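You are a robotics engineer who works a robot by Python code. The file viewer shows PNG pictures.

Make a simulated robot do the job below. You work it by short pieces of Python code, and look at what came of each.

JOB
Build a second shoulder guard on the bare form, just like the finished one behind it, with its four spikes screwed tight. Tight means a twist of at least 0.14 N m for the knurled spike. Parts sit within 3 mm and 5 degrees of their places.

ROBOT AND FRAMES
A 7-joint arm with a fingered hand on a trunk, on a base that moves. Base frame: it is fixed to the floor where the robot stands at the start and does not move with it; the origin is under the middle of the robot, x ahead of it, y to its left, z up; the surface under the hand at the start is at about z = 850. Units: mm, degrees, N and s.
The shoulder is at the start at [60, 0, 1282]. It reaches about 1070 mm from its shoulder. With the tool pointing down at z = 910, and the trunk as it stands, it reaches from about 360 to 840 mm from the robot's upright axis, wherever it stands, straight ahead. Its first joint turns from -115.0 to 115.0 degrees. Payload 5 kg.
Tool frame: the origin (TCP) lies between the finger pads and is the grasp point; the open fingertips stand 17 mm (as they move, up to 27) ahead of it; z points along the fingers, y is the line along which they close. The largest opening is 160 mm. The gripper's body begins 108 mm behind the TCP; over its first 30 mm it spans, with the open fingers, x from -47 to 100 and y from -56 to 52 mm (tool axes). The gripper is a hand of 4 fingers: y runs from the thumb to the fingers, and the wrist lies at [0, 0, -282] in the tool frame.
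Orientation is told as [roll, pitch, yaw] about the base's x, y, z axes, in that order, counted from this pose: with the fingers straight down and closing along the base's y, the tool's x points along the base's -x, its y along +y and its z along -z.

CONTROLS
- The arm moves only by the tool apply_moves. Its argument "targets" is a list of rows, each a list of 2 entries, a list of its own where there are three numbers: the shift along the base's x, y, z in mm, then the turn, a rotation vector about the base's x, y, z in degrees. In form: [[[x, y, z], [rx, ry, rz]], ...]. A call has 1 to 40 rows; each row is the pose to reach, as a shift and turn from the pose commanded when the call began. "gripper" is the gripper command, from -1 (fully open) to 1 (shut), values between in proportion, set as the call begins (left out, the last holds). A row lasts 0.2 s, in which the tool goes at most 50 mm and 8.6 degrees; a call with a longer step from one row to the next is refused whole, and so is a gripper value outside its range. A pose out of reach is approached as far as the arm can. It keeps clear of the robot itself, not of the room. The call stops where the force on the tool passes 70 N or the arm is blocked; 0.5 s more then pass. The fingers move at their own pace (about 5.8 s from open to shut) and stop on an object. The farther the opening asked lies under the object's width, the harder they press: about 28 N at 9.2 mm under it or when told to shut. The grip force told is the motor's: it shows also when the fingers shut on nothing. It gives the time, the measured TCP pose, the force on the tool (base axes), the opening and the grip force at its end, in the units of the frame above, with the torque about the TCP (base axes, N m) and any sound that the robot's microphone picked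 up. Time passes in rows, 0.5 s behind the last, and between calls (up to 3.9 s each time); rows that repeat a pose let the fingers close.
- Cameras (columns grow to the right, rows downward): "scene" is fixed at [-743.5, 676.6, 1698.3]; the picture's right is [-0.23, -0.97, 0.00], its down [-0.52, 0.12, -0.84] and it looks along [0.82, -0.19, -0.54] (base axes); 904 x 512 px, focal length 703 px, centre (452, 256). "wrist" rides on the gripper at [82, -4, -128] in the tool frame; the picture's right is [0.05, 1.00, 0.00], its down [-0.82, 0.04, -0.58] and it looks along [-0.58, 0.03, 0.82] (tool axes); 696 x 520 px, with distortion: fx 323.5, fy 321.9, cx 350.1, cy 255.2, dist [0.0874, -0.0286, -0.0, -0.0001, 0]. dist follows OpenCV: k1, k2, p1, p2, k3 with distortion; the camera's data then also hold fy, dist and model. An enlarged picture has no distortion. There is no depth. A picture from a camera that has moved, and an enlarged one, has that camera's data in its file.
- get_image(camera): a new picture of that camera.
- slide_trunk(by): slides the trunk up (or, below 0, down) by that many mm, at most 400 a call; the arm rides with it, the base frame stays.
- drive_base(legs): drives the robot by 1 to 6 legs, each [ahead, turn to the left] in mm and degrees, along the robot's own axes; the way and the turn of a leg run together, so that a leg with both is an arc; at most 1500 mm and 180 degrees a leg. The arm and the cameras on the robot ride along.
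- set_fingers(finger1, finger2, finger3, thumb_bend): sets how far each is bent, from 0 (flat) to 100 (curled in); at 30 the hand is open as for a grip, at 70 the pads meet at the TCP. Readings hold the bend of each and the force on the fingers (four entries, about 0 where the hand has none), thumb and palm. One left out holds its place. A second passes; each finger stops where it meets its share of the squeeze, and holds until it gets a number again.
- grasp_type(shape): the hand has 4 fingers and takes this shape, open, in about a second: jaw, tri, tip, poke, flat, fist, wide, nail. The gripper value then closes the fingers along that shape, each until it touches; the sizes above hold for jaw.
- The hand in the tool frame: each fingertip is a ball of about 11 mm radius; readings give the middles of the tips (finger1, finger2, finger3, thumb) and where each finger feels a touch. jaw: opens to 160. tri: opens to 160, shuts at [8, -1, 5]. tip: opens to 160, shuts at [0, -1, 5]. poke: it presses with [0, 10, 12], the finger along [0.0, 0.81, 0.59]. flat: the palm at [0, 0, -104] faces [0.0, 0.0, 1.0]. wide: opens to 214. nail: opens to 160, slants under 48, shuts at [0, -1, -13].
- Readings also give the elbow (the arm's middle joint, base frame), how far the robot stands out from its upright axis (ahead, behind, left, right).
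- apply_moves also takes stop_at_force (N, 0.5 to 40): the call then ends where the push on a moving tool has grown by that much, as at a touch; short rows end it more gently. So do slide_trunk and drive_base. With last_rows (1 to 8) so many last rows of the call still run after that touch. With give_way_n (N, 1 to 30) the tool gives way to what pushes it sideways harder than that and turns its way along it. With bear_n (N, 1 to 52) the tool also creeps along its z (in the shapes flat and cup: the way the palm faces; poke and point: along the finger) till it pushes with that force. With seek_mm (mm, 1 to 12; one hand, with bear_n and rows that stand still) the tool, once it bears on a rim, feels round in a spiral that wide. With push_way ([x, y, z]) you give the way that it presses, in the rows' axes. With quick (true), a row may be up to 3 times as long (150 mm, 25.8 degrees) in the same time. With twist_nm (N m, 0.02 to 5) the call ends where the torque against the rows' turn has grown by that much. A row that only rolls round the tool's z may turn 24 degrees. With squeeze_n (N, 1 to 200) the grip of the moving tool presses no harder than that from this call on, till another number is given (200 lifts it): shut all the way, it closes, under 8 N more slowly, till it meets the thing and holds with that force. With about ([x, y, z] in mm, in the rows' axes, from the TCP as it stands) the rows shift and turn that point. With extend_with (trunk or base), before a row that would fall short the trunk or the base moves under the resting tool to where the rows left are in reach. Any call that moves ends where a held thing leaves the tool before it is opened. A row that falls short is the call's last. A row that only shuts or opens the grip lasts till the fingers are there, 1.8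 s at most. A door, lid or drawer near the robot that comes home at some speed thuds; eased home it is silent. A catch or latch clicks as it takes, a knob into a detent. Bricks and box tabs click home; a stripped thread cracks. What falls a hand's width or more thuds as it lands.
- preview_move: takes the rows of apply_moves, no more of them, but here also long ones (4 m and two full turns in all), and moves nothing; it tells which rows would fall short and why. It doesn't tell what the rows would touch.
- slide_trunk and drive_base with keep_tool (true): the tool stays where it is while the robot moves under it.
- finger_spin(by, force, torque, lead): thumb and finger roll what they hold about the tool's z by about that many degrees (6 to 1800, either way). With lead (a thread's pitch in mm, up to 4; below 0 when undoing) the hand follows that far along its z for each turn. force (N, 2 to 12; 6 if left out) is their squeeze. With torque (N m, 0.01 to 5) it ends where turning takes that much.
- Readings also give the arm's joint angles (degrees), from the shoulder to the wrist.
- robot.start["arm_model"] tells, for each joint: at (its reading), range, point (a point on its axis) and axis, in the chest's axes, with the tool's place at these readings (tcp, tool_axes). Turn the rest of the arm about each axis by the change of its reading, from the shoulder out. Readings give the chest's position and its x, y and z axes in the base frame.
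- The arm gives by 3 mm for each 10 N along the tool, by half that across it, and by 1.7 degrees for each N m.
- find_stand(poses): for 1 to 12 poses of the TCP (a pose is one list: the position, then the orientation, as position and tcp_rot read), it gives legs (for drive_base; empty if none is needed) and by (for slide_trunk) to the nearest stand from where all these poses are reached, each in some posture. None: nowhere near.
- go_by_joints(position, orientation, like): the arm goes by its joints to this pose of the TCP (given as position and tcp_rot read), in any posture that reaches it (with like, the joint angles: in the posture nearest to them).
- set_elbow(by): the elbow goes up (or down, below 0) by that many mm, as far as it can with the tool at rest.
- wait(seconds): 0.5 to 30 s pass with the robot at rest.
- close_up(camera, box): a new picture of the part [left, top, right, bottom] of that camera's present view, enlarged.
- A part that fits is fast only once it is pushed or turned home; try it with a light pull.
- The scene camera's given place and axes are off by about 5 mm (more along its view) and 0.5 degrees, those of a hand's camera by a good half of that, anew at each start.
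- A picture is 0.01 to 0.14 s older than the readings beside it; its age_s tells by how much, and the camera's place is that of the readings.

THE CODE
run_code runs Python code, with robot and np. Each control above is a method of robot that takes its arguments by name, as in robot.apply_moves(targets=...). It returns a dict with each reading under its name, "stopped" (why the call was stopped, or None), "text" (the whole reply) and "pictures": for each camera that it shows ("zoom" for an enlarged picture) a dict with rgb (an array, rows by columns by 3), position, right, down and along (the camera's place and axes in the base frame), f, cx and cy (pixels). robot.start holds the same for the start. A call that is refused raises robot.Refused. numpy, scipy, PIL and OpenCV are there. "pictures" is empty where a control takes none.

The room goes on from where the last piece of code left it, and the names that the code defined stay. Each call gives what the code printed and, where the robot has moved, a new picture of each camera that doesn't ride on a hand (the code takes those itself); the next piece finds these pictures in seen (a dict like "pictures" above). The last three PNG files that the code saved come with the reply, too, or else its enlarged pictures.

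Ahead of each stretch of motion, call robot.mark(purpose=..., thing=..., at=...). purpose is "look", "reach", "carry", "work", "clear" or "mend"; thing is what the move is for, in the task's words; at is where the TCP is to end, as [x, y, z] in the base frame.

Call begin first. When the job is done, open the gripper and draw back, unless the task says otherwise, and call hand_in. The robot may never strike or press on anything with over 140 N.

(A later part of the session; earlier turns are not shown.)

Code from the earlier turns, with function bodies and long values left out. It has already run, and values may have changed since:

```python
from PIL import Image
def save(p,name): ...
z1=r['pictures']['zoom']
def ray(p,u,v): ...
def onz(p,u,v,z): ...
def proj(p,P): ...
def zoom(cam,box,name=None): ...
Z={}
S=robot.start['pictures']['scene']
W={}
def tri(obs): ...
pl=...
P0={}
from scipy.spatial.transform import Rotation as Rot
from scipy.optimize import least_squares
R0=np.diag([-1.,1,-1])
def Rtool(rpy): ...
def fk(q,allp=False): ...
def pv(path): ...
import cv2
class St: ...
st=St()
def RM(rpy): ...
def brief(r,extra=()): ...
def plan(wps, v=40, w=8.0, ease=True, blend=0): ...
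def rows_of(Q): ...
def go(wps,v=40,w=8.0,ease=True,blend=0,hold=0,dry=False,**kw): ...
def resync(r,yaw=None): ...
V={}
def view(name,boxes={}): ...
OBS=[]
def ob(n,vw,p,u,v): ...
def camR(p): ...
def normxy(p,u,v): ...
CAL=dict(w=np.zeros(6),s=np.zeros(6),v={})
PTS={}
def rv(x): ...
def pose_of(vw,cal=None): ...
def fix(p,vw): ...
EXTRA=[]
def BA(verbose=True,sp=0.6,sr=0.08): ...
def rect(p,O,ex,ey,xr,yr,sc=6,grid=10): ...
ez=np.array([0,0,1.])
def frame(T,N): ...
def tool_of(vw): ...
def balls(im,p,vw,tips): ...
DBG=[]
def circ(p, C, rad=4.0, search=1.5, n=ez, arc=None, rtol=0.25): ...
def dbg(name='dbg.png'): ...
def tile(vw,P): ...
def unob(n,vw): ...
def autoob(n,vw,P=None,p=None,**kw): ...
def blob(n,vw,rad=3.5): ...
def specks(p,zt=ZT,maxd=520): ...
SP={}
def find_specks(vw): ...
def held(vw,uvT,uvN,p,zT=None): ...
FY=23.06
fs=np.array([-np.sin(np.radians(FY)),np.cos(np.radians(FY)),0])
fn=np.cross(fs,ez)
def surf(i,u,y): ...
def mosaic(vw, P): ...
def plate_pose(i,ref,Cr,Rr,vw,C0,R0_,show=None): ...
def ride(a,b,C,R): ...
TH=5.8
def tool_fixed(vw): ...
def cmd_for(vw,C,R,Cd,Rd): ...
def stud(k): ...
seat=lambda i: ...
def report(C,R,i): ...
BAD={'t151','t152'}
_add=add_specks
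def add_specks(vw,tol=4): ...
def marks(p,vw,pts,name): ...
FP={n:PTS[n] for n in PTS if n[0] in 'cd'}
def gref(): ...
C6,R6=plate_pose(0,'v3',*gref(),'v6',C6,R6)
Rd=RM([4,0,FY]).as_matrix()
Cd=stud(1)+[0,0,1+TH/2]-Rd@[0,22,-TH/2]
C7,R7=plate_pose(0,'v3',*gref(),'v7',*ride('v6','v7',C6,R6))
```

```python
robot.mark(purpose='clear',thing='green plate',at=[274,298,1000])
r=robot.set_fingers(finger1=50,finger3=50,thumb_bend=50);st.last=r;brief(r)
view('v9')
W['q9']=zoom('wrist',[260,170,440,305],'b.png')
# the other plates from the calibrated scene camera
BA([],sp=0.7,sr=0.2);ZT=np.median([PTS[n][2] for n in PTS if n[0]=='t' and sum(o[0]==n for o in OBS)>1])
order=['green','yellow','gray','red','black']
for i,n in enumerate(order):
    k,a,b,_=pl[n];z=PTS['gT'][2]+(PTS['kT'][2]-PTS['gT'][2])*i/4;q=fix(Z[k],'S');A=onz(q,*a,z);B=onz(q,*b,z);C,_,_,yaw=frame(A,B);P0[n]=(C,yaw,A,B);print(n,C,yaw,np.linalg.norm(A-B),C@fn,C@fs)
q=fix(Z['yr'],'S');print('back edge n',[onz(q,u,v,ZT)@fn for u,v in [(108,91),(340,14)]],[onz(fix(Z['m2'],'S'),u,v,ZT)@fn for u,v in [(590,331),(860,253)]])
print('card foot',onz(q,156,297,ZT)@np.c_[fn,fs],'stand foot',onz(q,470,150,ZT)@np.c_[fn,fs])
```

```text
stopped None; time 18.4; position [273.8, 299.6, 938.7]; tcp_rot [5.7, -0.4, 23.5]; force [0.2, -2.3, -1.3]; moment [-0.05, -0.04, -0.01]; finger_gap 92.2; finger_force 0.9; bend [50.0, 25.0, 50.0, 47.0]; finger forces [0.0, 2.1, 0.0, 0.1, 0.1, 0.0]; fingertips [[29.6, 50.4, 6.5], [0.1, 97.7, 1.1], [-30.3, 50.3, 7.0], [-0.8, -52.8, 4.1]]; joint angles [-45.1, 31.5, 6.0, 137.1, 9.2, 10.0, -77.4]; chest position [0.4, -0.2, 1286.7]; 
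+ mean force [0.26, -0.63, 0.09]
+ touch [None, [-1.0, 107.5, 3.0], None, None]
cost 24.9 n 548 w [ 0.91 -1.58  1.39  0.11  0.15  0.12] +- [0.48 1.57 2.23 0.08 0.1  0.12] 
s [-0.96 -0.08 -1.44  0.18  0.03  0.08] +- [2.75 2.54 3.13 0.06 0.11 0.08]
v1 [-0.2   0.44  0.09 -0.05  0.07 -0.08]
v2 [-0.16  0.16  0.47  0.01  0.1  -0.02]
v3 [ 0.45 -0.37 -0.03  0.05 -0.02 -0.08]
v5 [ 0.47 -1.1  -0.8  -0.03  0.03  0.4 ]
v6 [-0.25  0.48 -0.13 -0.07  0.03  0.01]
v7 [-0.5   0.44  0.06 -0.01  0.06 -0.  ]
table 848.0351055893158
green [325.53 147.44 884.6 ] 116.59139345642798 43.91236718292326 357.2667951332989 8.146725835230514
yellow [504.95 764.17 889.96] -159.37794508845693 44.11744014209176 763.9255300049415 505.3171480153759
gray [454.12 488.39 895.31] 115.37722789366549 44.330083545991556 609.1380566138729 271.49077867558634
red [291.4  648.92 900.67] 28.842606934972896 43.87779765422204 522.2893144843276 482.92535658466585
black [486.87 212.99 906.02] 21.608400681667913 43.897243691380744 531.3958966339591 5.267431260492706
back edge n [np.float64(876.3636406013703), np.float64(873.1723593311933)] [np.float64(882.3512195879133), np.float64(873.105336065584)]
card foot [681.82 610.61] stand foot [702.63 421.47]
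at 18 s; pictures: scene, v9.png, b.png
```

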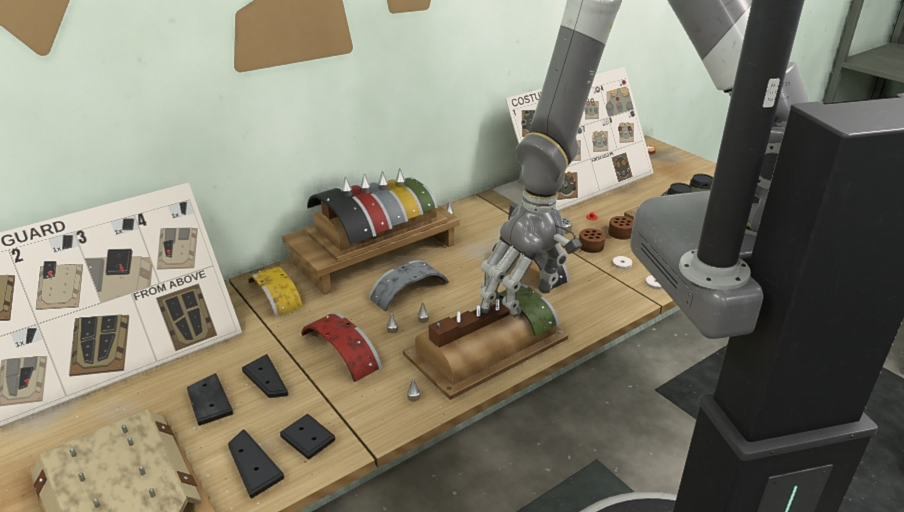

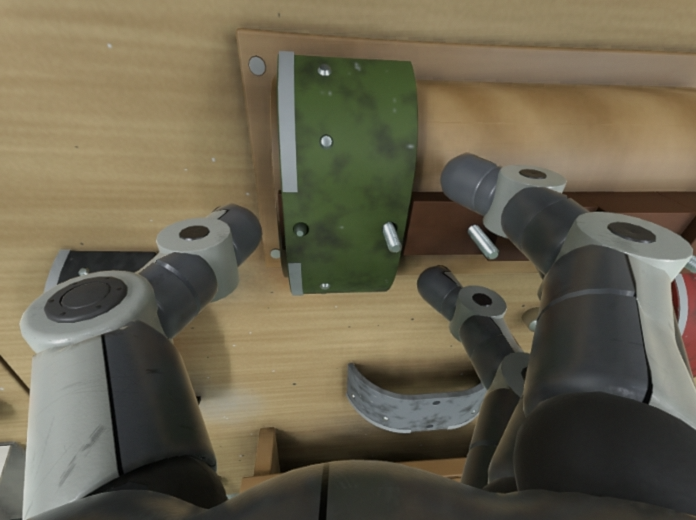

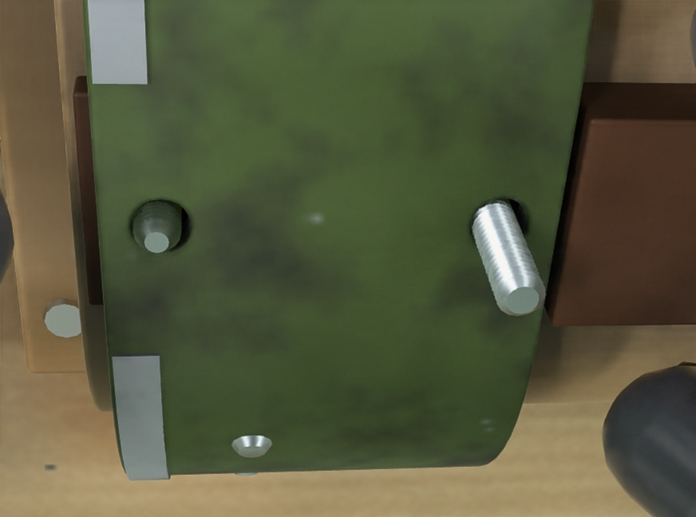

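```python
t5,R5t=tool_fixed('v5');f5=fix(V['v5']['full'],'v5');h5=fix(Z['h5'],'S');t2,R2t=tool_fixed('v2');f2=fix(V['v2']['full'],'v2')
for n,a,b,c in [('thDIP',(563,146),(224,233),(187,233)),('thPIP',(611,48),(108,290),(74,298)),('f1DIP',(413,278),(504,171),(548,176)),('f1PIP',(403,196),(602,226),(646,236))]:
    X,e=tri([(h5,*a),(f5,*b)]);L=R5t.T@(X-t5);o,d=ray(f2,*c);o=R2t.T@(o-t2);d=R2t.T@d;print(n,L,e,'at gap 91:',o+d*(L[0]-o[0])/d[0])
print('px/mm',h5['f']/((t5-h5['position'])@h5['along']))
NS=np.c_[fn,fs,ez];q=fix(z1,'S')
X,e=tri([(q,740,238),(f5,251,431)]);print('stand front right top corner',X@NS,e)
for uv in [(256,414),(136,293)]: print(onz(q,*uv,X[2])@NS)
for uv in [(323,372),(212,267),(698,231)]: print('base',onz(q,*uv,X[2]+10)@NS)
SS=fix(S,'S');o,d=ray(SS,188,183);print('card top',(o+d*(610-o@fs)/(d@fs))@NS)
Z['y']=zoom('scene',[170,170,350,345],'a.png')
```

```text
thDIP [ 13.1  -49.07 -15.26] [0.04, 0.04] at gap 91: [ 13.1  -62.52 -16.43]
thPIP [ 22.12 -62.21 -60.28] [0.3, 0.3] at gap 91: [ 22.12 -68.54 -63.22]
f1DIP [ 41.79  54.76 -11.03] [0.13, 0.13] at gap 91: [ 41.79  68.69 -14.32]
f1PIP [ 42.8   63.04 -52.  ] [0.12, 0.12] at gap 91: [ 42.8   70.82 -56.07]
px/mm 2.5261423564308476
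stand front right top corner [704.94  69.98 902.04] [5.67, 5.67]
[713.85 426.13 902.04]
[888.81 423.25 902.04]
base [717.2  377.96 912.04]
base [873.82 375.06 912.04]
base [724.18  90.46 912.04]
card top [ 837.94  610.   1107.65]
at 18 s; pictures: a.png
```

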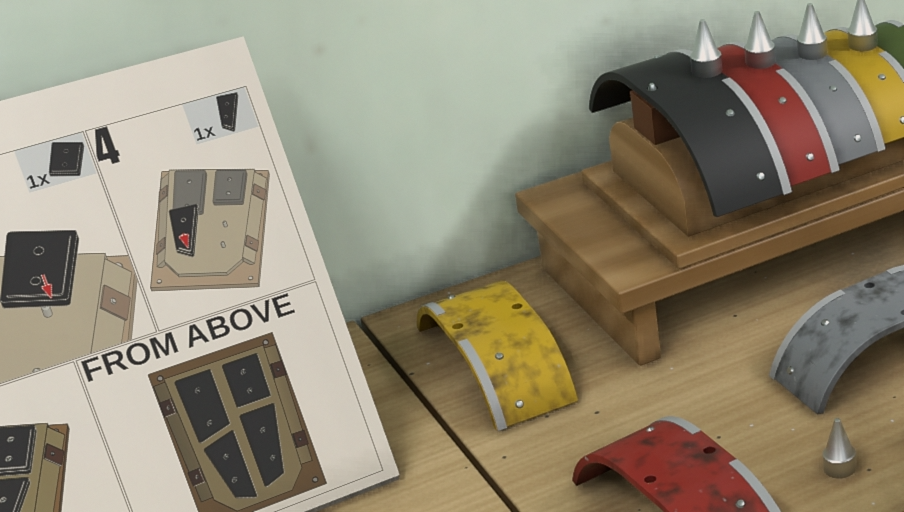

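```python
add_specks('v9');BA([],sp=0.7,sr=0.2)
T5=tile('v5',np.array([690,85,915.])@NS.T);save(T5,'a.png')
Z['st']=zoom('scene',[255,225,345,300],'b.png');Z['sr']=zoom('scene',[415,190,485,255],'c.png')
```

```text
v9 26 matched 17
cost 25.7 n 588 w [ 0.93 -1.48  1.32  0.11  0.16  0.13] +- [0.48 1.55 2.21 0.08 0.1  0.12] 
s [-0.84 -0.06 -1.76  0.18  0.02  0.07] +- [2.7  2.51 3.07 0.06 0.11 0.08]
v2 [-0.15  0.16  0.41  0.01  0.1  -0.  ]
v3 [ 0.45 -0.36 -0.1   0.05 -0.02 -0.06]
v5 [ 0.35 -1.1  -0.86 -0.03  0.03  0.41]
v6 [-0.37  0.5  -0.21 -0.07  0.03  0.03]
v7 [-0.62  0.45 -0.02 -0.01  0.05  0.01]
v9 [ 0.36 -0.03  0.33  0.04  0.03 -0.08]
table 848.0298405517934
at 18 s; pictures: a.png, b.png, c.png
```

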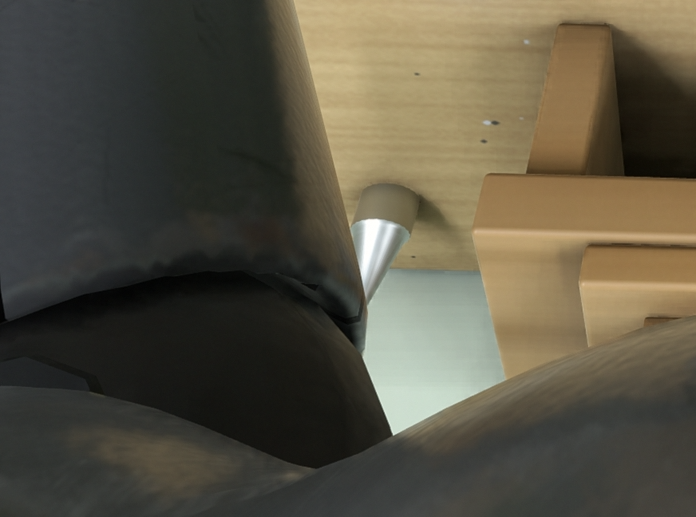

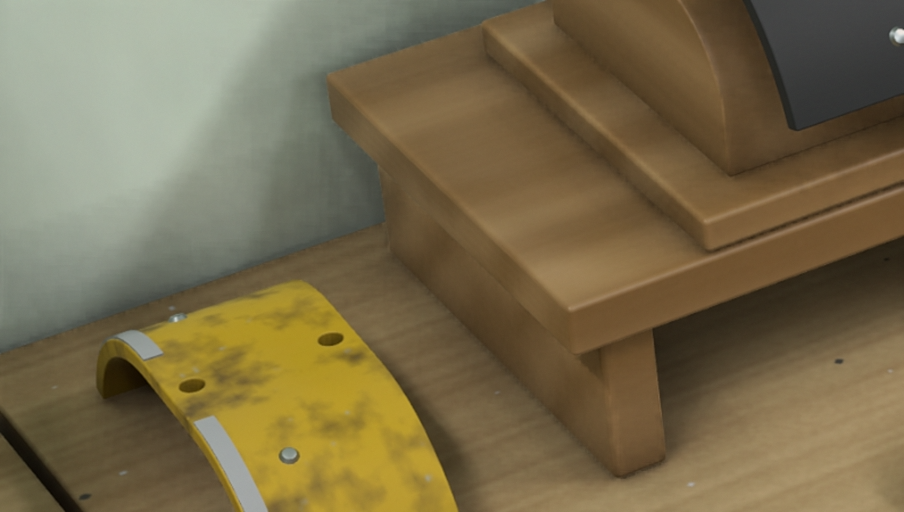

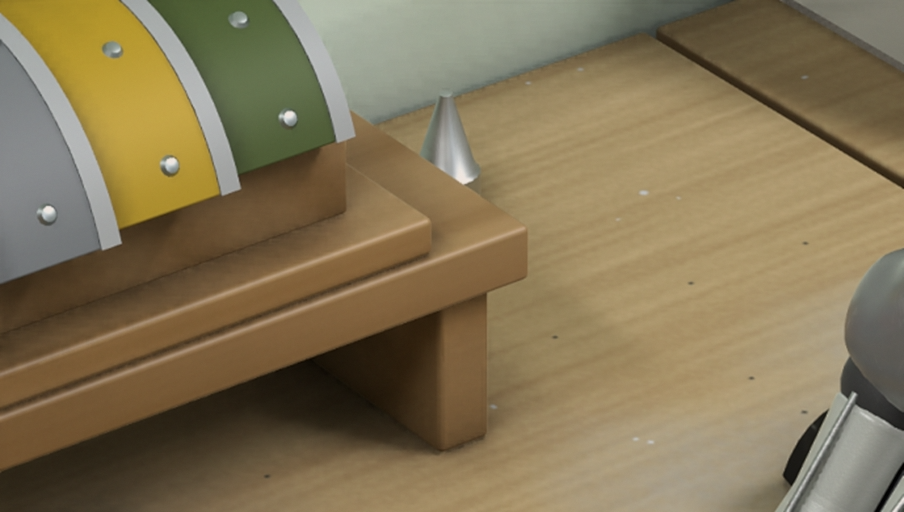

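```python
sr_=fix(Z['sr'],'S');st_=fix(Z['st'],'S')
X,e=tri([(sr_,527,227),(T5,472,229)]);print('top',X@NS,e)
X2,e=tri([(sr_,527,279),(T5,485,173)]);print('bottom',X2@NS,e)
X3,e=tri([(sr_,486,437),(T5,558,25)]);print('foot',X3@NS,e)
for uv in [(571,311),(326,76)]: print(onz(st_,*uv,X[2])@NS)
for uv in [(620,478),(665,461),(389,250)]: print('foot',onz(st_,*uv,ZT)@NS)
print('back edge',onz(T5,430,268,ZT)@NS,'spike d',onz(sr_,446,94,ZT+41)@NS,onz(T5,388,199,ZT)@NS)
for uv in [(191.5,386),(330.5,339.5)]: print(onz(st_,*uv,890)@NS)
```

```text
top [696.77  75.53 916.26] [0.17, 0.17]
bottom [696.26  75.74 899.96] [0.43, 0.43]
foot [701.2   86.96 848.25] [0.75, 0.75]
[696.19 434.04 916.26]
[865.45 434.33 916.26]
foot [701.24 422.68 848.03]
foot [701.1  407.36 848.03]
foot [861.49 423.46 848.03]
back edge [877.3   21.86 848.03] spike d [818.63  15.72 889.03] [822.2   13.18 848.03]
[764.17 527.88 890.  ]
[762.68 483.8  890.  ]
at 18 s; pictures: none, as the robot has not moved
```

```python
r=go([(st.p+[0,0,15]-2*fs,st.rpy),(st.p+[0,0,55]-2*fs,[0,0,23])],v=25,w=5,blend=10)
view('v10')
robot.mark(purpose='reach',thing='yellow plate',at=[505,764,895])
r=go([([385,540,1030],[0,0,21])],v=45,gripper=0.05)
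view('v11')
```

```text
cmd [274.44 296.04 993.21] [ 0.  0. 23.]
stopped None; time 19.7; position [275.2, 296.1, 993.5]; tcp_rot [0.0, -0.1, 23.2]; force [-0.3, -0.1, -0.3]; moment [-0.01, 0.01, -0.02]; finger_gap 91.3; finger_force 0.0; bend [50.0, 16.0, 50.0, 47.0]; finger forces [0.0, 0.0, 0.0, 0.0, 0.1, 0.1]; fingertips [[29.6, 50.4, 6.5], [-0.4, 108.7, -3.2], [-30.3, 50.3, 7.0], [0.3, -51.7, 4.1]]; joint angles [-60.6, 23.2, -6.9, 136.0, 1.2, 24.3, -71.9]; chest position [0.2, 0.2, 1287.1]; 
+ joints allow a turn about the tool's z of [220.0, -150.0]
cmd [ 385.  540. 1030.] [ 0.  0. 21.]
stopped None; time 21.7; position [386.5, 539.6, 1031.1]; tcp_rot [-0.2, 0.0, 21.3]; force [0.2, 0.0, -0.3]; moment [-0.06, 0.03, 0.02]; finger_gap 75.6; finger_force 0.2; bend [51.0, 51.0, 51.0, 51.0]; finger forces [0.0, 0.1, 0.0, 0.0, 0.0, 0.0]; fingertips [[29.7, 48.1, 6.9], [0.3, 47.5, 7.1], [-29.5, 48.9, 7.0], [0.8, -50.4, 3.4]]; joint angles [-64.4, 45.5, -8.1, 84.0, -9.0, 59.9, -73.1]; chest position [-0.2, -0.4, 1286.4]; 
+ joints allow a turn about the tool's z of [310.0, -120.0]
at 22 s; pictures: scene, v10.png, v11.png
```

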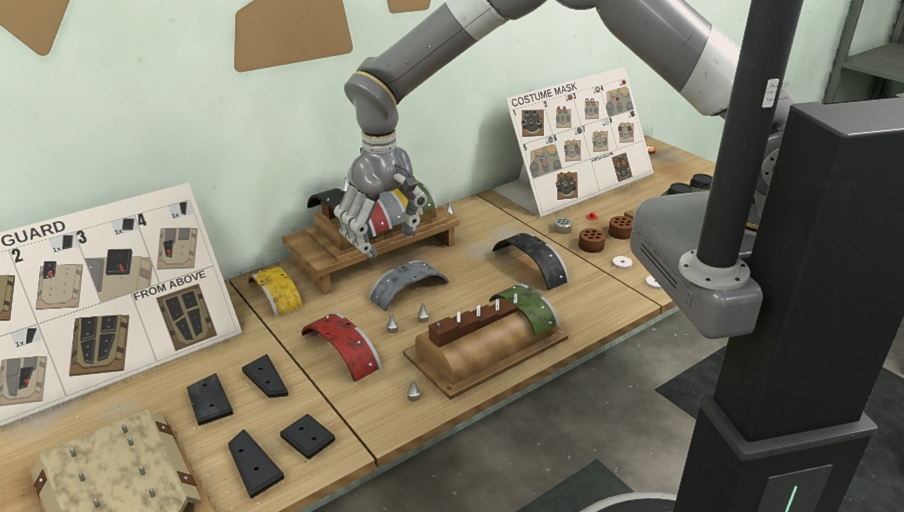

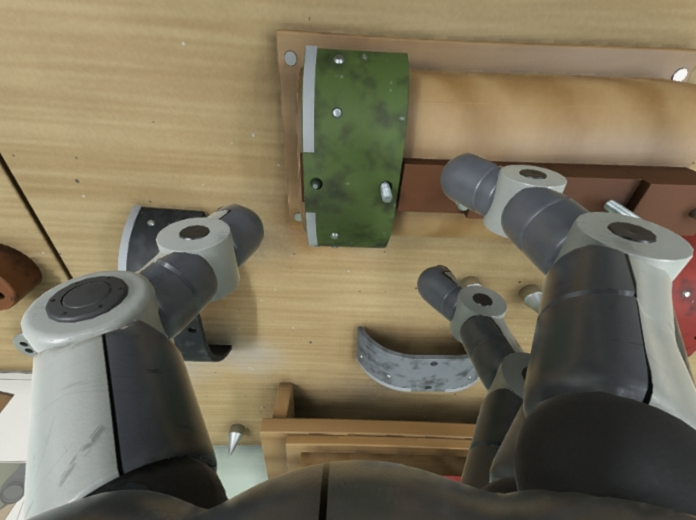

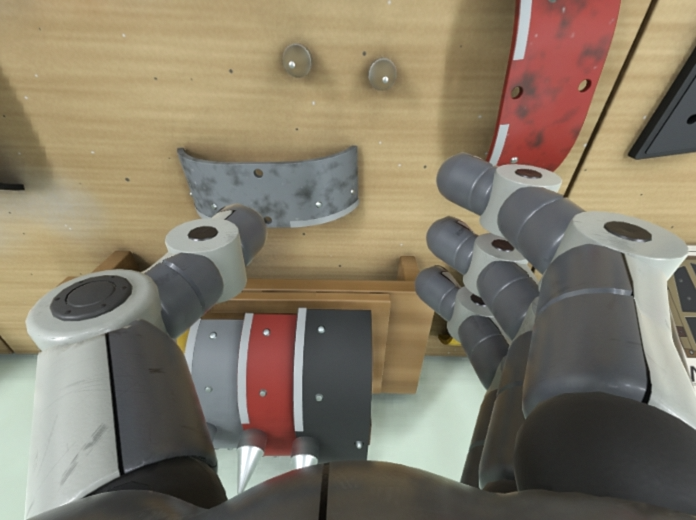

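```python
add_specks('v10');add_specks('v11',5)
for n,nm in (('a','gray'),('r','red')):
    k,a,b,_=pl[nm];ob(n+'T','S',Z[k],*a);ob(n+'N','S',Z[k],*b)
BA([],sp=0.7,sr=0.2)
for n,nm in (('a','gray'),('r','red')):
    autoob(n+'T','v11',P0[nm][2],rad=3.85,search=2);autoob(n+'N','v11',P0[nm][3],rad=3.85,search=2)
for vw in ('v9','v10'):
    autoob('s1',vw,rad=2.0,search=1.2);autoob('pinL',vw,rad=1.5,search=1.2)
dbg()
r=robot.drive_base(legs=[[147,60]],keep_tool=True);brief(r,['robot x, y, heading','stands out']);resync(r)
view('v12')
```

```text
v10 28 matched 21
v11 34 matched 15
cost 35.5 n 693 w [ 1.   -1.1   0.67  0.12  0.13  0.13] +- [0.46 1.46 2.1  0.07 0.09 0.1 ] 
s [-1.38 -0.08 -0.97  0.2   0.05  0.05] +- [2.36 2.39 2.67 0.06 0.09 0.06]
v2 [-0.16  0.14  0.36 -0.01  0.12  0.01]
v3 [ 0.44 -0.4  -0.13  0.03 -0.01 -0.06]
v5 [ 0.5  -1.28 -1.07 -0.03  0.02  0.42]
v6 [-0.24  0.39 -0.39 -0.07  0.02  0.03]
v7 [-0.49  0.35 -0.21 -0.01  0.04  0.02]
v9 [ 0.5  -0.11  0.15  0.03  0.02 -0.08]
outlier S t181 [-1.84  3.42]
table 848.784730084496
aT v11 3.85 [-0.27 -0.44  0.  ]
aN v11 3.88 [ 0.06 -0.52  0.  ]
rT v11 4.0 [-0.3  -0.68  0.  ]
rN v11 3.82 [ 0.05 -0.29  0.  ]
s1 v9 2.03 [ 0.24 -0.15  0.  ]
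pinL v9 1.53 [-0.   -0.07  0.  ]
s1 v10 1.97 [ 0.17 -0.28  0.  ]
pinL v10 1.53 [-0.04 -0.12  0.  ]
stopped None; time 30.8; position [391.6, 537.0, 1031.0]; tcp_rot [-0.1, -0.2, 20.4]; force [1.4, 0.0, -0.2]; moment [0.0, 0.0, 0.01]; finger_gap 75.6; finger_force 0.0; bend [51.0, 51.0, 51.0, 51.0]; finger forces [0.0, 0.0, 0.1, 0.1, 0.0, 0.0]; fingertips [[29.7, 48.1, 6.9], [0.3, 47.5, 7.1], [-29.5, 48.9, 7.0], [0.8, -50.4, 3.4]]; joint angles [-21.4, 30.4, -24.3, 116.1, 8.4, 43.4, -78.0]; chest position [122.4, 69.1, 1286.3]; robot x, y, heading [120.6, 69.4, 59.2]; stands out [627.0, 302.0, 345.0, 345.0];
at 31 s; pictures: scene, dbg.png, v12.png
```

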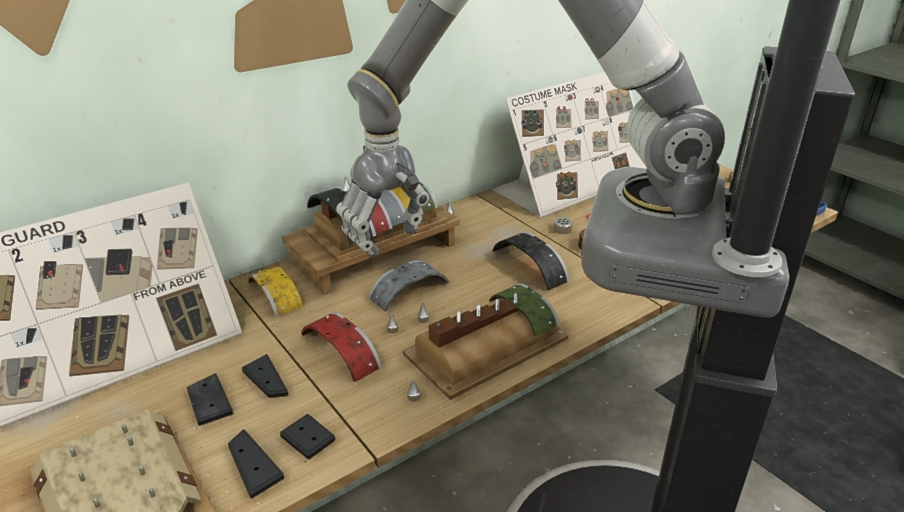

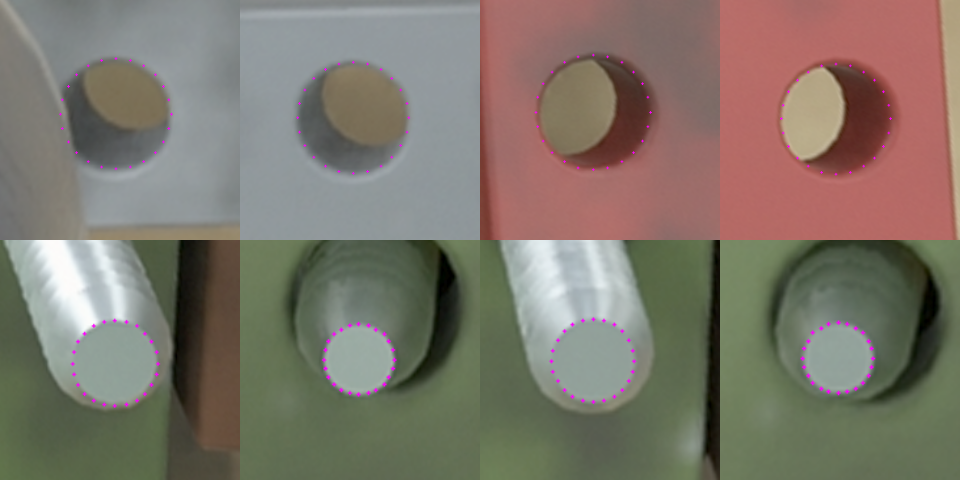

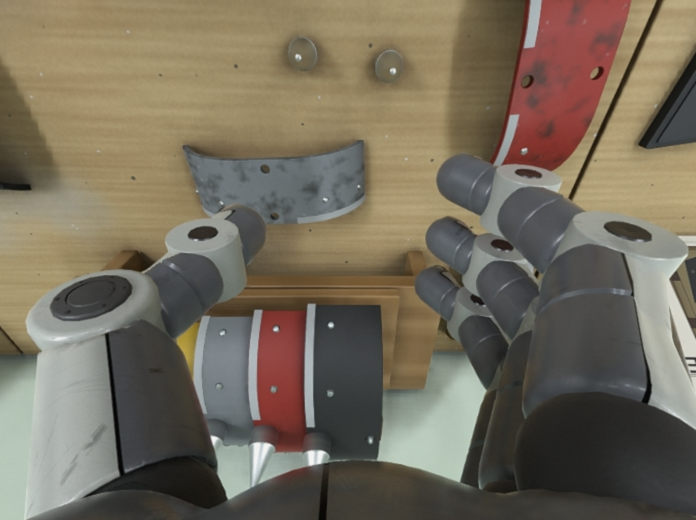

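```python
BAD.add('t181');unob('aT','v11')
add_specks('v12',5);BA([],sp=0.7,sr=0.2)
for n,nm in (('a','gray'),('r','red')):
    autoob(n+'T','v12',P0[nm][2],rad=3.85,search=2);autoob(n+'N','v12',P0[nm][3],rad=3.85,search=2)
DBG.clear()
ns=lambda n,s,z:np.array([n,s,z])@NS.T
wp=[(ns(660,460,1010),[0,0,21]),(ns(763.5,509,950),[0,0,21])]
go(wp,blend=60,dry=True)
r=go(wp,v=40,blend=60)
view('v13');add_specks('v13',5);BA([],sp=0.7,sr=0.2)
```

```text
v12 34 matched 30
cost 81.3 n 817 w [ 0.98 -1.26  0.9   0.11  0.13  0.14] +- [0.45 1.45 2.09 0.07 0.08 0.1 ] 
s [-0.93 -0.38 -1.11  0.18  0.03  0.08] +- [2.19 2.33 2.54 0.05 0.09 0.06]
v2 [-0.17  0.14  0.28 -0.02  0.11  0.  ]
v3 [ 0.44 -0.41 -0.22  0.02 -0.01 -0.06]
v5 [ 0.51 -1.21 -1.1  -0.03  0.02  0.42]
v6 [-0.22  0.45 -0.44 -0.07  0.02  0.03]
v7 [-0.48  0.4  -0.27 -0.01  0.04  0.02]
v9 [ 0.5  -0.08  0.06  0.03  0.02 -0.07]
outlier v11 t232 [-3.33  0.73]
outlier v12 t232 [ 3.01 -0.69]
table 848.3586324599773
aT v12 3.88 [-0.15 -0.44  0.  ]
aN v12 3.88 [ 0.08 -0.44  0.  ]
rT v12 4.03 [-0.16 -0.64  0.  ]
rN v12 3.82 [ 0.2  -0.26  0.  ]
9 every row is in reach
fingertips at the last pose, as now bent (base frame): [[459.0, 800.0, 943.0], [486.0, 812.0, 943.0], [514.0, 823.0, 943.0], [522.0, 720.0, 946.0]]
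cmd [503.12 767.39 950.  ] [ 0.  0. 21.]
stopped None; time 33.0; position [506.2, 767.5, 949.1]; tcp_rot [-0.1, -0.2, 20.9]; force [0.2, 0.1, -0.2]; moment [0.01, -0.02, 0.01]; finger_gap 75.6; finger_force 0.0; bend [51.0, 51.0, 51.0, 51.0]; finger forces [0.1, 0.0, 0.0, 0.1, 0.0, 0.0]; fingertips [[29.7, 48.1, 6.9], [0.3, 47.5, 7.1], [-29.5, 48.9, 7.0], [0.8, -50.4, 3.4]]; joint angles [-11.0, 70.2, -20.9, 50.8, 1.7, 73.0, -78.9]; chest position [122.4, 69.1, 1286.4]; 
+ joints allow a turn about the tool's z of [280.0, -110.0]
v13 14 matched 4
cost 99.8 n 847 w [ 0.92 -1.27  0.9   0.12  0.14  0.13] +- [0.44 1.44 2.09 0.07 0.08 0.08] 
s [-0.41 -0.3  -1.16  0.18  0.01  0.07] +- [1.98 2.32 2.32 0.05 0.08 0.05]
v2 [-0.17  0.14  0.33 -0.    0.1   0.  ]
v3 [ 0.45 -0.4  -0.17  0.04 -0.02 -0.06]
v5 [ 0.49 -1.22 -1.06 -0.03  0.01  0.42]
v6 [-0.23  0.44 -0.38 -0.07  0.01  0.03]
v7 [-0.48  0.4  -0.21 -0.01  0.03  0.02]
v9 [ 0.5  -0.09  0.13  0.04  0.01 -0.07]
outlier v11 t238 [-4.83  0.39]
table 848.4436815846358
at 33 s; pictures: scene, v13.png
```

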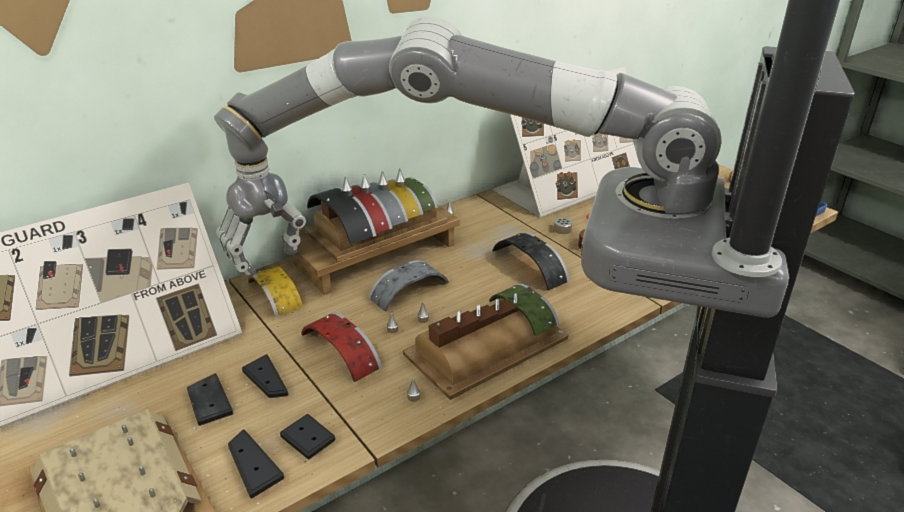

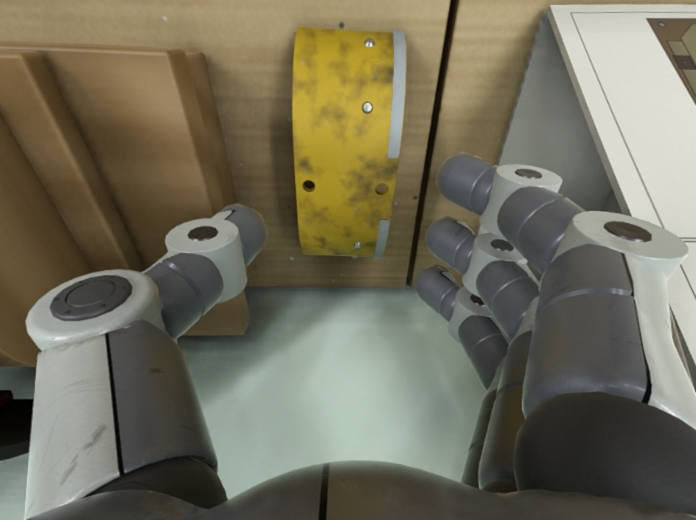

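```python
BAD|={'t238','t232'};OBS[:]=[o for o in OBS if o[0] not in BAD]
ob('yT','S',Z['st'],191.5,386);ob('yN','S',Z['st'],330.5,339.5)
autoob('yT','v13',P0['yellow'][2],rad=3.85,search=2.5);autoob('yN','v13',P0['yellow'][3],rad=3.85,search=2.5);dbg()
EXTRA.append(lambda P,c:np.ravel([[(np.linalg.norm(P[k+'T']-P[k+'N'])-44)/0.15,(P[k+'T'][2]-P[k+'N'][2])/0.15] for k in 'yar']))
BA(['yT','yN','aT','aN','rT','rN','gT','kT'],sp=0.7,sr=0.2);print({k:CAL['v'][k] for k in ('v10','v11','v12','v13')})
def pref(k):
    C,ex,ey,_=frame(PTS[k+'T'],PTS[k+'N']);return C,np.c_[ex,ey,ez]
def rpy_of(R): return Rot.from_matrix(R@R0).as_euler('xyz',degrees=True)
t,R=tool_fixed('v13');print('tool',t@NS,rpy_of(R),'plate',pref('y')[0]@NS,frame(PTS['yT'],PTS['yN'])[3]+180)
f=fix(V['v13']['full'],'v13');print([onz(f,*uv,916.5)@NS for uv in [(182,50),(243,335)]])
```

```text
yT v13 3.82 [-0.52  0.15  0.  ]
yN v13 3.79 [-0.07  0.19  0.  ]
cost 84.7 n 851 w [ 0.93 -1.27  0.91  0.11  0.13  0.14] +- [0.44 1.44 2.09 0.07 0.08 0.08] 
s [-0.42 -0.29 -1.12  0.18  0.01  0.08] +- [1.95 2.32 2.19 0.05 0.07 0.05]
v2 [-0.17  0.14  0.35 -0.01  0.1   0.  ]
v3 [ 0.46 -0.4  -0.14  0.03 -0.02 -0.06]
v5 [ 0.5  -1.21 -1.04 -0.02  0.01  0.42]
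v6 [-0.22  0.45 -0.36 -0.06  0.01  0.04]
v7 [-0.47  0.4  -0.19 -0.01  0.04  0.02]
v9 [ 0.51 -0.08  0.14  0.04  0.01 -0.07]
outlier v11 rN [-3.06  0.22]
table 848.4693604428861
aN [433.95 478.63 895.98] [0.63 0.49 2.57]
aT [473.67 497.58 895.99] [0.66 0.51 2.57]
gT [345.15 157.29 885.06] [0.44 0.45 2.51]
kT [494.94 192.26 906.48] [0.45 0.44 2.52]
rN [280.88 667.97 901.18] [0.75 0.66 2.51]
rT [301.69 629.2  901.18] [0.7  0.64 2.51]
yN [512.49 743.5  890.48] [0.84 0.71 2.56]
yT [496.6  784.58 890.48] [0.87 0.73 2.56]
{'v10': array([-0.31,  0.53,  1.11,  0.04,  0.02,  0.01]), 'v11': array([ 0.27, -0.14,  0.97,  0.01,  0.11, -0.05]), 'v12': array([-0.63, -0.05, -0.1 , -0.05, -0.18, -0.06]), 'v13': array([ 0.06, -0.09, -0.9 , -0.04,  0.08,  0.01])}
tool [766.31 507.04 948.78] [-0.18 -0.13 20.87] plate [763.5  505.36 890.48] 21.14411883932209
[array([694.82, 439.82, 916.5 ]), array([866.57, 433.1 , 916.5 ])]
at 33 s; pictures: dbg.png
```

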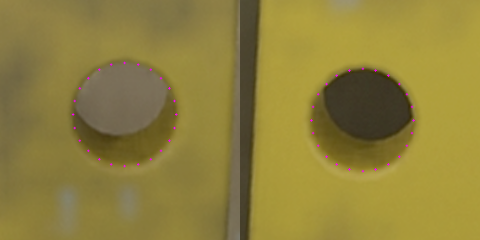

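```python
def cmd_tool(vw,p,rpy):
    t,R=tool_fixed(vw);return cmd_for(vw,t,R,np.array(p,float),Rtool(rpy))
tg=cmd_tool('v13',pref('y')[0]+3.5*fs+[0,0,5.5],[0,0,21.1]);print(tg)
r=go([(tg[0]+[0,0,35],tg[1]),tg],v=5,ease=False,blend=8,stop_at_force=6)
view('v14')
def loc(vw,tol=4,pts=()):
    # pose of one view against the fixed map
    for it in range(2):
        find_specks(vw);M=[]
        cnt={}
        for o in OBS: cnt[o[0]]=cnt.get(o[0],0)+1
        for P,p,u,v in SP[vw]:
            c=sorted((np.linalg.norm((Q-P)[:2]),n) for n,Q in PTS.items() if n[0]=='t' and n not in BAD and cnt.get(n,0)>0)
            if c[0][0]<(tol if it==0 else 1.5): M.append((PTS[c[0][1]],normxy(p,u,v),0.0006))
        for P,kw in pts:
            try:
                p=tile(vw,P);uv,r_=circ(p,P,**kw);M.append((P,normxy(p,*uv),0.0006))
            except Exception as e: print(e)
        if it==0: DBG.clear()
        X=np.array([m[0] for m in M]);xy=np.array([m[1] for m in M]);sg=np.array([m[2] for m in M])
        def res(x):
            o,R=pose_of(vw,dict(w=CAL['w'],s=CAL['s'],v={vw:x}));c=(X-o)@R
            return np.r_[((c[:,:2]/c[:,2:]-xy)/sg[:,None]).ravel(),x[:3]/0.8,x[3:]/0.2]
        so=least_squares(res,CAL['v'].get(vw,np.zeros(6)),loss='soft_l1');so=least_squares(res,so.x,loss='cauchy',f_scale=1.5);CAL['v'][vw]=so.x
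    t,R=tool_fixed(vw);print(vw,'n',len(M),'med',round(float(np.median(np.abs(so.fun))),2),'corr',so.x,'tool n,s,z',t@NS,rpy_of(R))
def refresh():
    global ZT
    cnt={}
    for o in OBS: cnt.setdefault(o[0],[]).append(o)
    ZT=np.median([PTS[n][2] for n in cnt if n[0]=='t' and len(cnt[n])>1]);specks.__defaults__=(ZT,520)
    for n,L in cnt.items():
        if n[0]=='t' and len(L)==1: _,vw,p,u,v=L[0];PTS[n]=onz(fix(p,vw),u,v,ZT)
refresh()
HK=dict(rad=3.85,search=2.0)
loc('v14',pts=[(PTS['yT'],HK),(PTS['yN'],HK)]);dbg()
t,R=tool_fixed('v14');print([R.T@(PTS[n]-t) for n in ('yT','yN')])
```

```text
(array([499.82, 767.96, 897.19]), array([ 0.18,  0.13, 21.23]))
cmd [499.82 767.96 897.19] [ 0.18  0.13 21.23]
stopped None; time 35.7; position [501.4, 766.8, 897.1]; tcp_rot [0.3, 0.2, 20.8]; force [-0.5, 0.4, 0.8]; moment [0.02, 0.0, 0.0]; finger_gap 75.6; finger_force 0.0; bend [51.0, 51.0, 51.0, 51.0]; finger forces [0.0, 0.0, 0.1, 0.1, 0.1, 0.0]; fingertips [[29.7, 48.1, 6.9], [0.3, 47.5, 7.1], [-29.5, 48.9, 7.0], [0.8, -50.4, 3.4]]; joint angles [-10.3, 74.8, -19.3, 49.3, 3.3, 69.1, -77.5]; chest position [122.5, 69.1, 1286.4]; 
+ joints allow a turn about the tool's z of [270.0, -110.0]
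v14 n 6 med 0.28 corr [-0.01  0.42  1.04  0.01 -0.08 -0.04] tool n,s,z [763.23 508.45 897.54] [ 0.31  0.16 20.88]
[array([-0.3 , 18.91,  7.16]), array([ -0.5 , -25.14,   6.93])]
at 36 s; pictures: scene, v14.png, dbg.png
```

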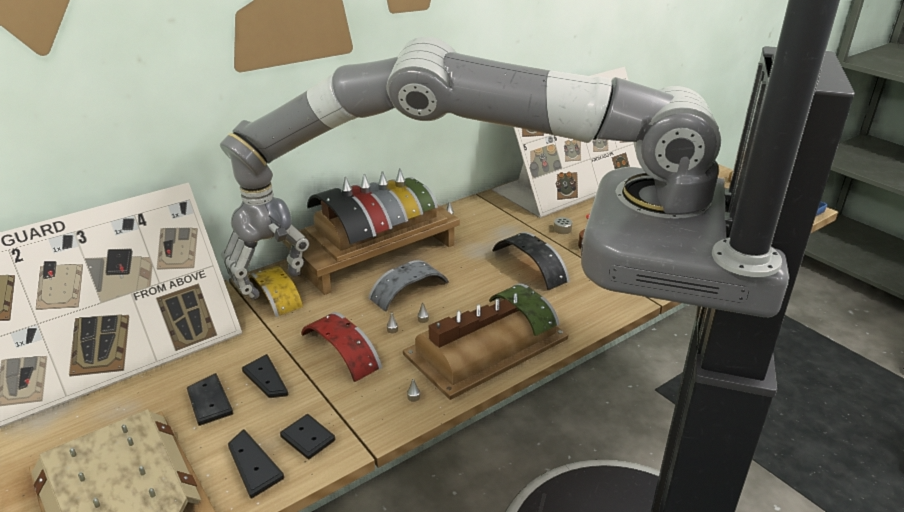

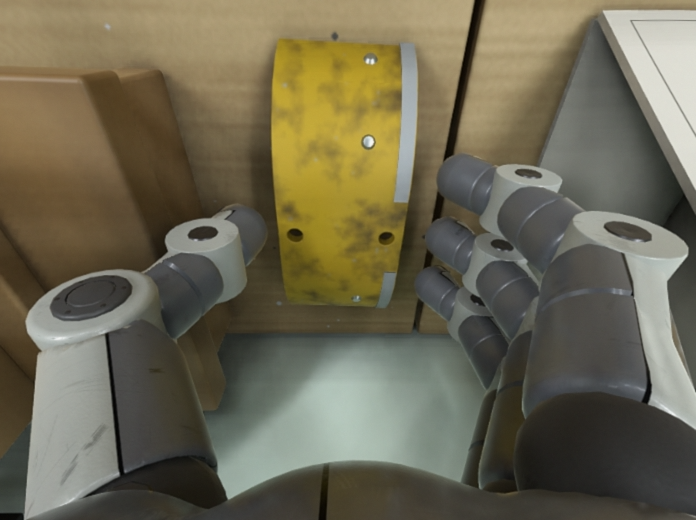

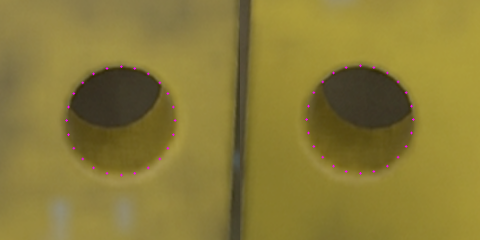

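```python
r=go([(st.p+[0,0,-2]-2*fs,st.rpy)],v=5,ease=False,hold=4,gripper=1,squeeze_n=12)
view('v15')
```

```text
cmd [500.61 766.12 895.19] [ 0.18  0.13 21.23]
stopped None; time 37.1; position [501.9, 764.8, 894.9]; tcp_rot [0.3, 0.2, 20.8]; force [-0.5, 0.2, -0.1]; moment [0.02, -0.01, -0.02]; finger_gap 54.8; finger_force 12.5; bend [56.0, 56.0, 56.0, 56.0]; finger forces [3.5, 3.1, 3.4, 0.2, 10.0, 0.1]; fingertips [[30.2, 37.6, 6.9], [-0.3, 38.4, 5.4], [-30.4, 38.4, 5.6], [0.1, -41.0, 4.1]]; joint angles [-10.1, 74.8, -19.2, 49.7, 3.4, 68.5, -77.6]; chest position [122.4, 69.3, 1286.4]; 
+ mean force [-0.24, 0.26, 0.03]
+ touch [[30.1, 29.4, 7.3], [-0.2, 29.6, 6.7], [-30.0, 30.1, 5.4], [0.5, -31.4, 3.9]]
+ joints allow a turn about the tool's z of [270.0, -110.0]
at 37 s; pictures: scene, v15.png
```

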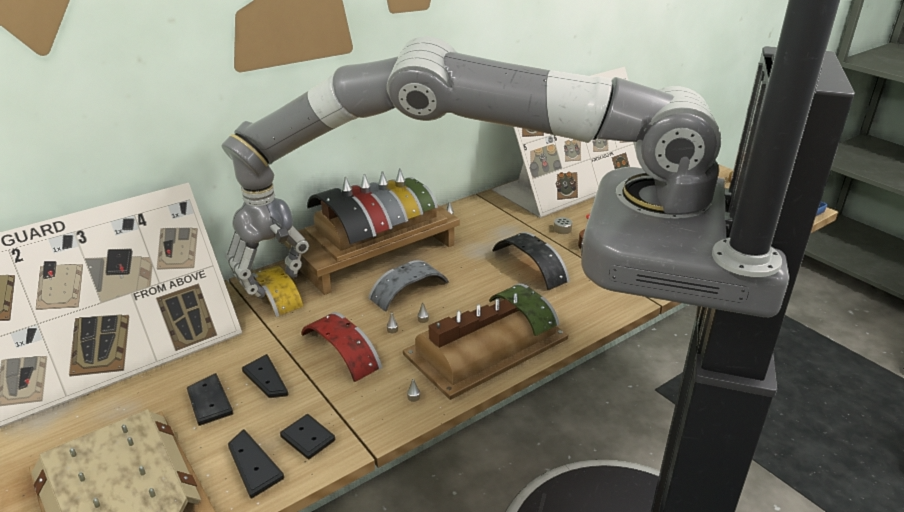

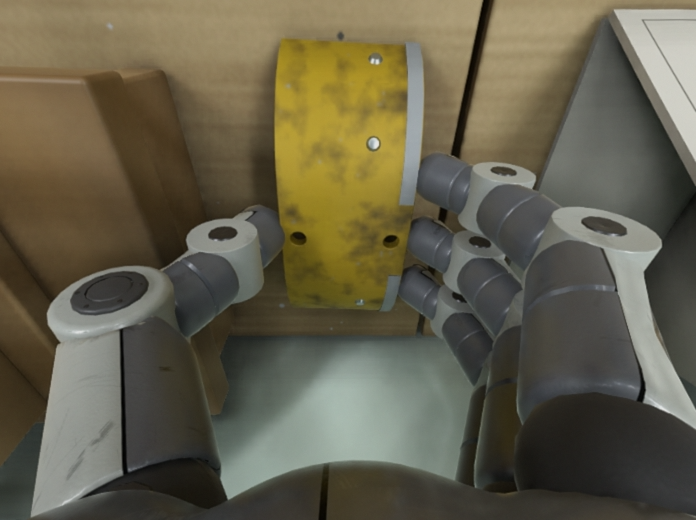

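```python
robot.mark(purpose='carry',thing='yellow plate',at=[257,340,946])
wp=[(st.p+[0,0,75]+3*fs,[0,0,21]),(ns(650,450,1010),[0,0,-35]),([329,460,1020],[0,0,-157])]
Q=go(wp,v=30,blend=35,dry=True)
if 'every row' in robot.preview_move(targets=rows_of(Q))['text']:
    r=go(wp,v=30,blend=35)
    view('v16')
```

```text
26 every row is in reach
fingertips at the last pose, as now bent (base frame): [[372.0, 436.0, 1013.0], [344.0, 424.0, 1014.0], [317.0, 412.0, 1014.0], [314.0, 497.0, 1016.0]]
cmd [ 329.  460. 1020.] [   0.    0. -157.]
stopped None; time 42.8; position [327.8, 460.4, 1020.0]; tcp_rot [0.0, -0.1, -157.1]; force [-0.2, -0.7, 0.5]; moment [0.01, -0.02, -0.01]; finger_gap 54.9; finger_force 12.4; bend [56.0, 56.0, 56.0, 56.0]; finger forces [4.3, 3.5, 3.8, 0.0, 11.4, 0.1]; fingertips [[30.2, 37.6, 6.9], [-0.3, 38.4, 5.4], [-29.0, 38.0, 6.8], [0.0, -39.9, 5.0]]; joint angles [-64.0, 46.6, -70.5, 133.3, 48.5, 58.0, 59.1]; chest position [122.5, 69.3, 1286.8]; 
+ touch [[30.0, 29.0, 6.0], [0.1, 28.6, 5.9], [-30.1, 29.4, 7.1], [0.1, -30.2, 4.2]]
+ joints allow a turn about the tool's z of [150.0, -340.0]
at 43 s; pictures: scene, v16.png
```

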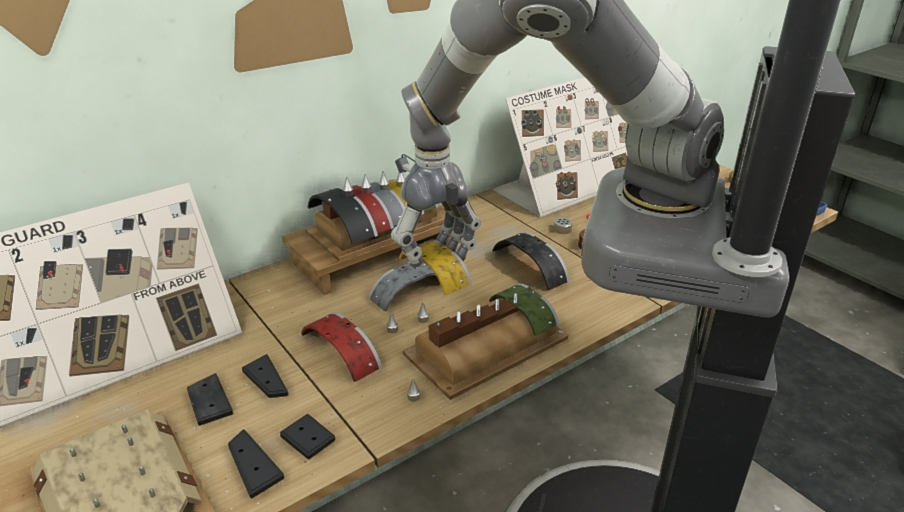

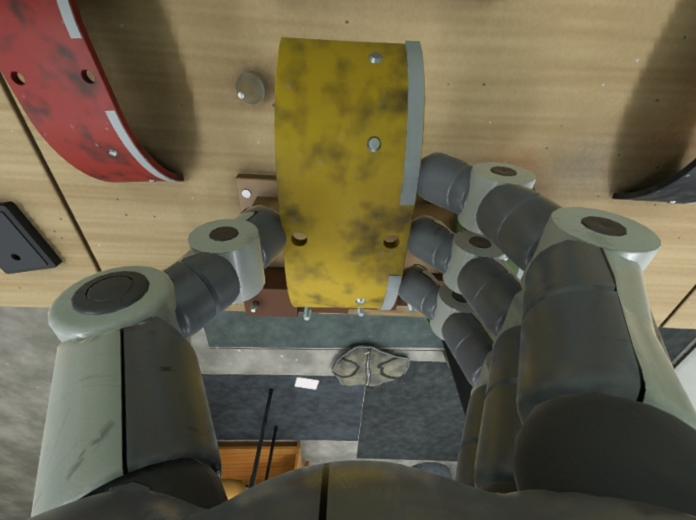

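```python
r=robot.drive_base(legs=[[-140,0]]);brief(r,['robot x, y, heading','stands out','elbow']);resync(r)
view('v17')
add_specks('v16');add_specks('v17');BA([],sp=0.7,sr=0.2);refresh()
C17,R17=plate_pose(1,'v14',*pref('y'),'v17',*ride('v14','v17',pref('y')[0]+2*fs+[0,0,2],pref('y')[1]),'a.png');report(C17,R17,1)
t,R=tool_fixed('v17');print(t,rpy_of(R),R.T@(C17-t))
```

```text
stopped None; time 44.1; position [259.5, 343.7, 1019.2]; tcp_rot [0.1, -0.1, -157.0]; force [0.5, -0.5, -1.3]; moment [-0.03, 0.02, -0.01]; finger_gap 54.9; finger_force 11.5; bend [56.0, 56.0, 56.0, 56.0]; finger forces [4.1, 3.5, 3.8, 0.1, 11.5, 0.0]; fingertips [[30.2, 37.6, 6.9], [-0.3, 38.4, 5.4], [-29.0, 38.0, 6.8], [0.0, -39.9, 5.0]]; joint angles [-63.8, 46.7, -70.3, 133.2, 48.6, 58.0, 59.0]; chest position [52.0, -46.8, 1287.3]; robot x, y, heading [48.2, -49.1, 59.2]; stands out [538.0, 302.0, 345.0, 345.0]; elbow [-46.1, 266.6, 1539.1]; 
+ touch [[30.3, 28.5, 5.8], [0.1, 29.0, 5.4], [-29.6, 30.2, 7.6], [0.1, -29.5, 3.9]]
v16 41 matched 17
v17 30 matched 13
cost 120.4 n 948 w [ 1.4  -1.29  0.72  0.12  0.11  0.13] +- [0.29 1.43 2.03 0.06 0.07 0.08] 
s [-2.37  0.67 -1.47  0.21  0.08  0.07] +- [1.67 2.27 2.04 0.05 0.07 0.05]
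v2 [-0.08  0.54  0.27 -0.02  0.13 -0.01]
v3 [ 0.53 -0.04 -0.28  0.03  0.   -0.07]
v5 [ 0.49 -1.18 -1.15 -0.02  0.02  0.4 ]
v6 [-0.23  0.47 -0.52 -0.06  0.02  0.01]
v7 [-0.48  0.44 -0.37 -0.    0.04 -0.  ]
v9 [ 0.49 -0.04 -0.05  0.04  0.01 -0.09]
outlier v11 t226 [-3.4  -3.98]
outlier v16 t226 [-9.05 -1.25]
table 848.3489330542179
patches 440 median res 0.65 C [ 258.85  343.13 1015.75] rpy [ 0.74 -0.31 23.36]
hole 1 off n,s: 2.75 2.62 bottom over top 66.7, over seat 83.6
hole 2 off n,s: 2.52 2.61 bottom over top 61.0, over seat 84.2
[ 259.02  342.93 1018.52] [   0.04   -0.18 -157.09] [-0.07 -0.24  2.77]
at 44 s; pictures: scene, v17.png, a.png
```

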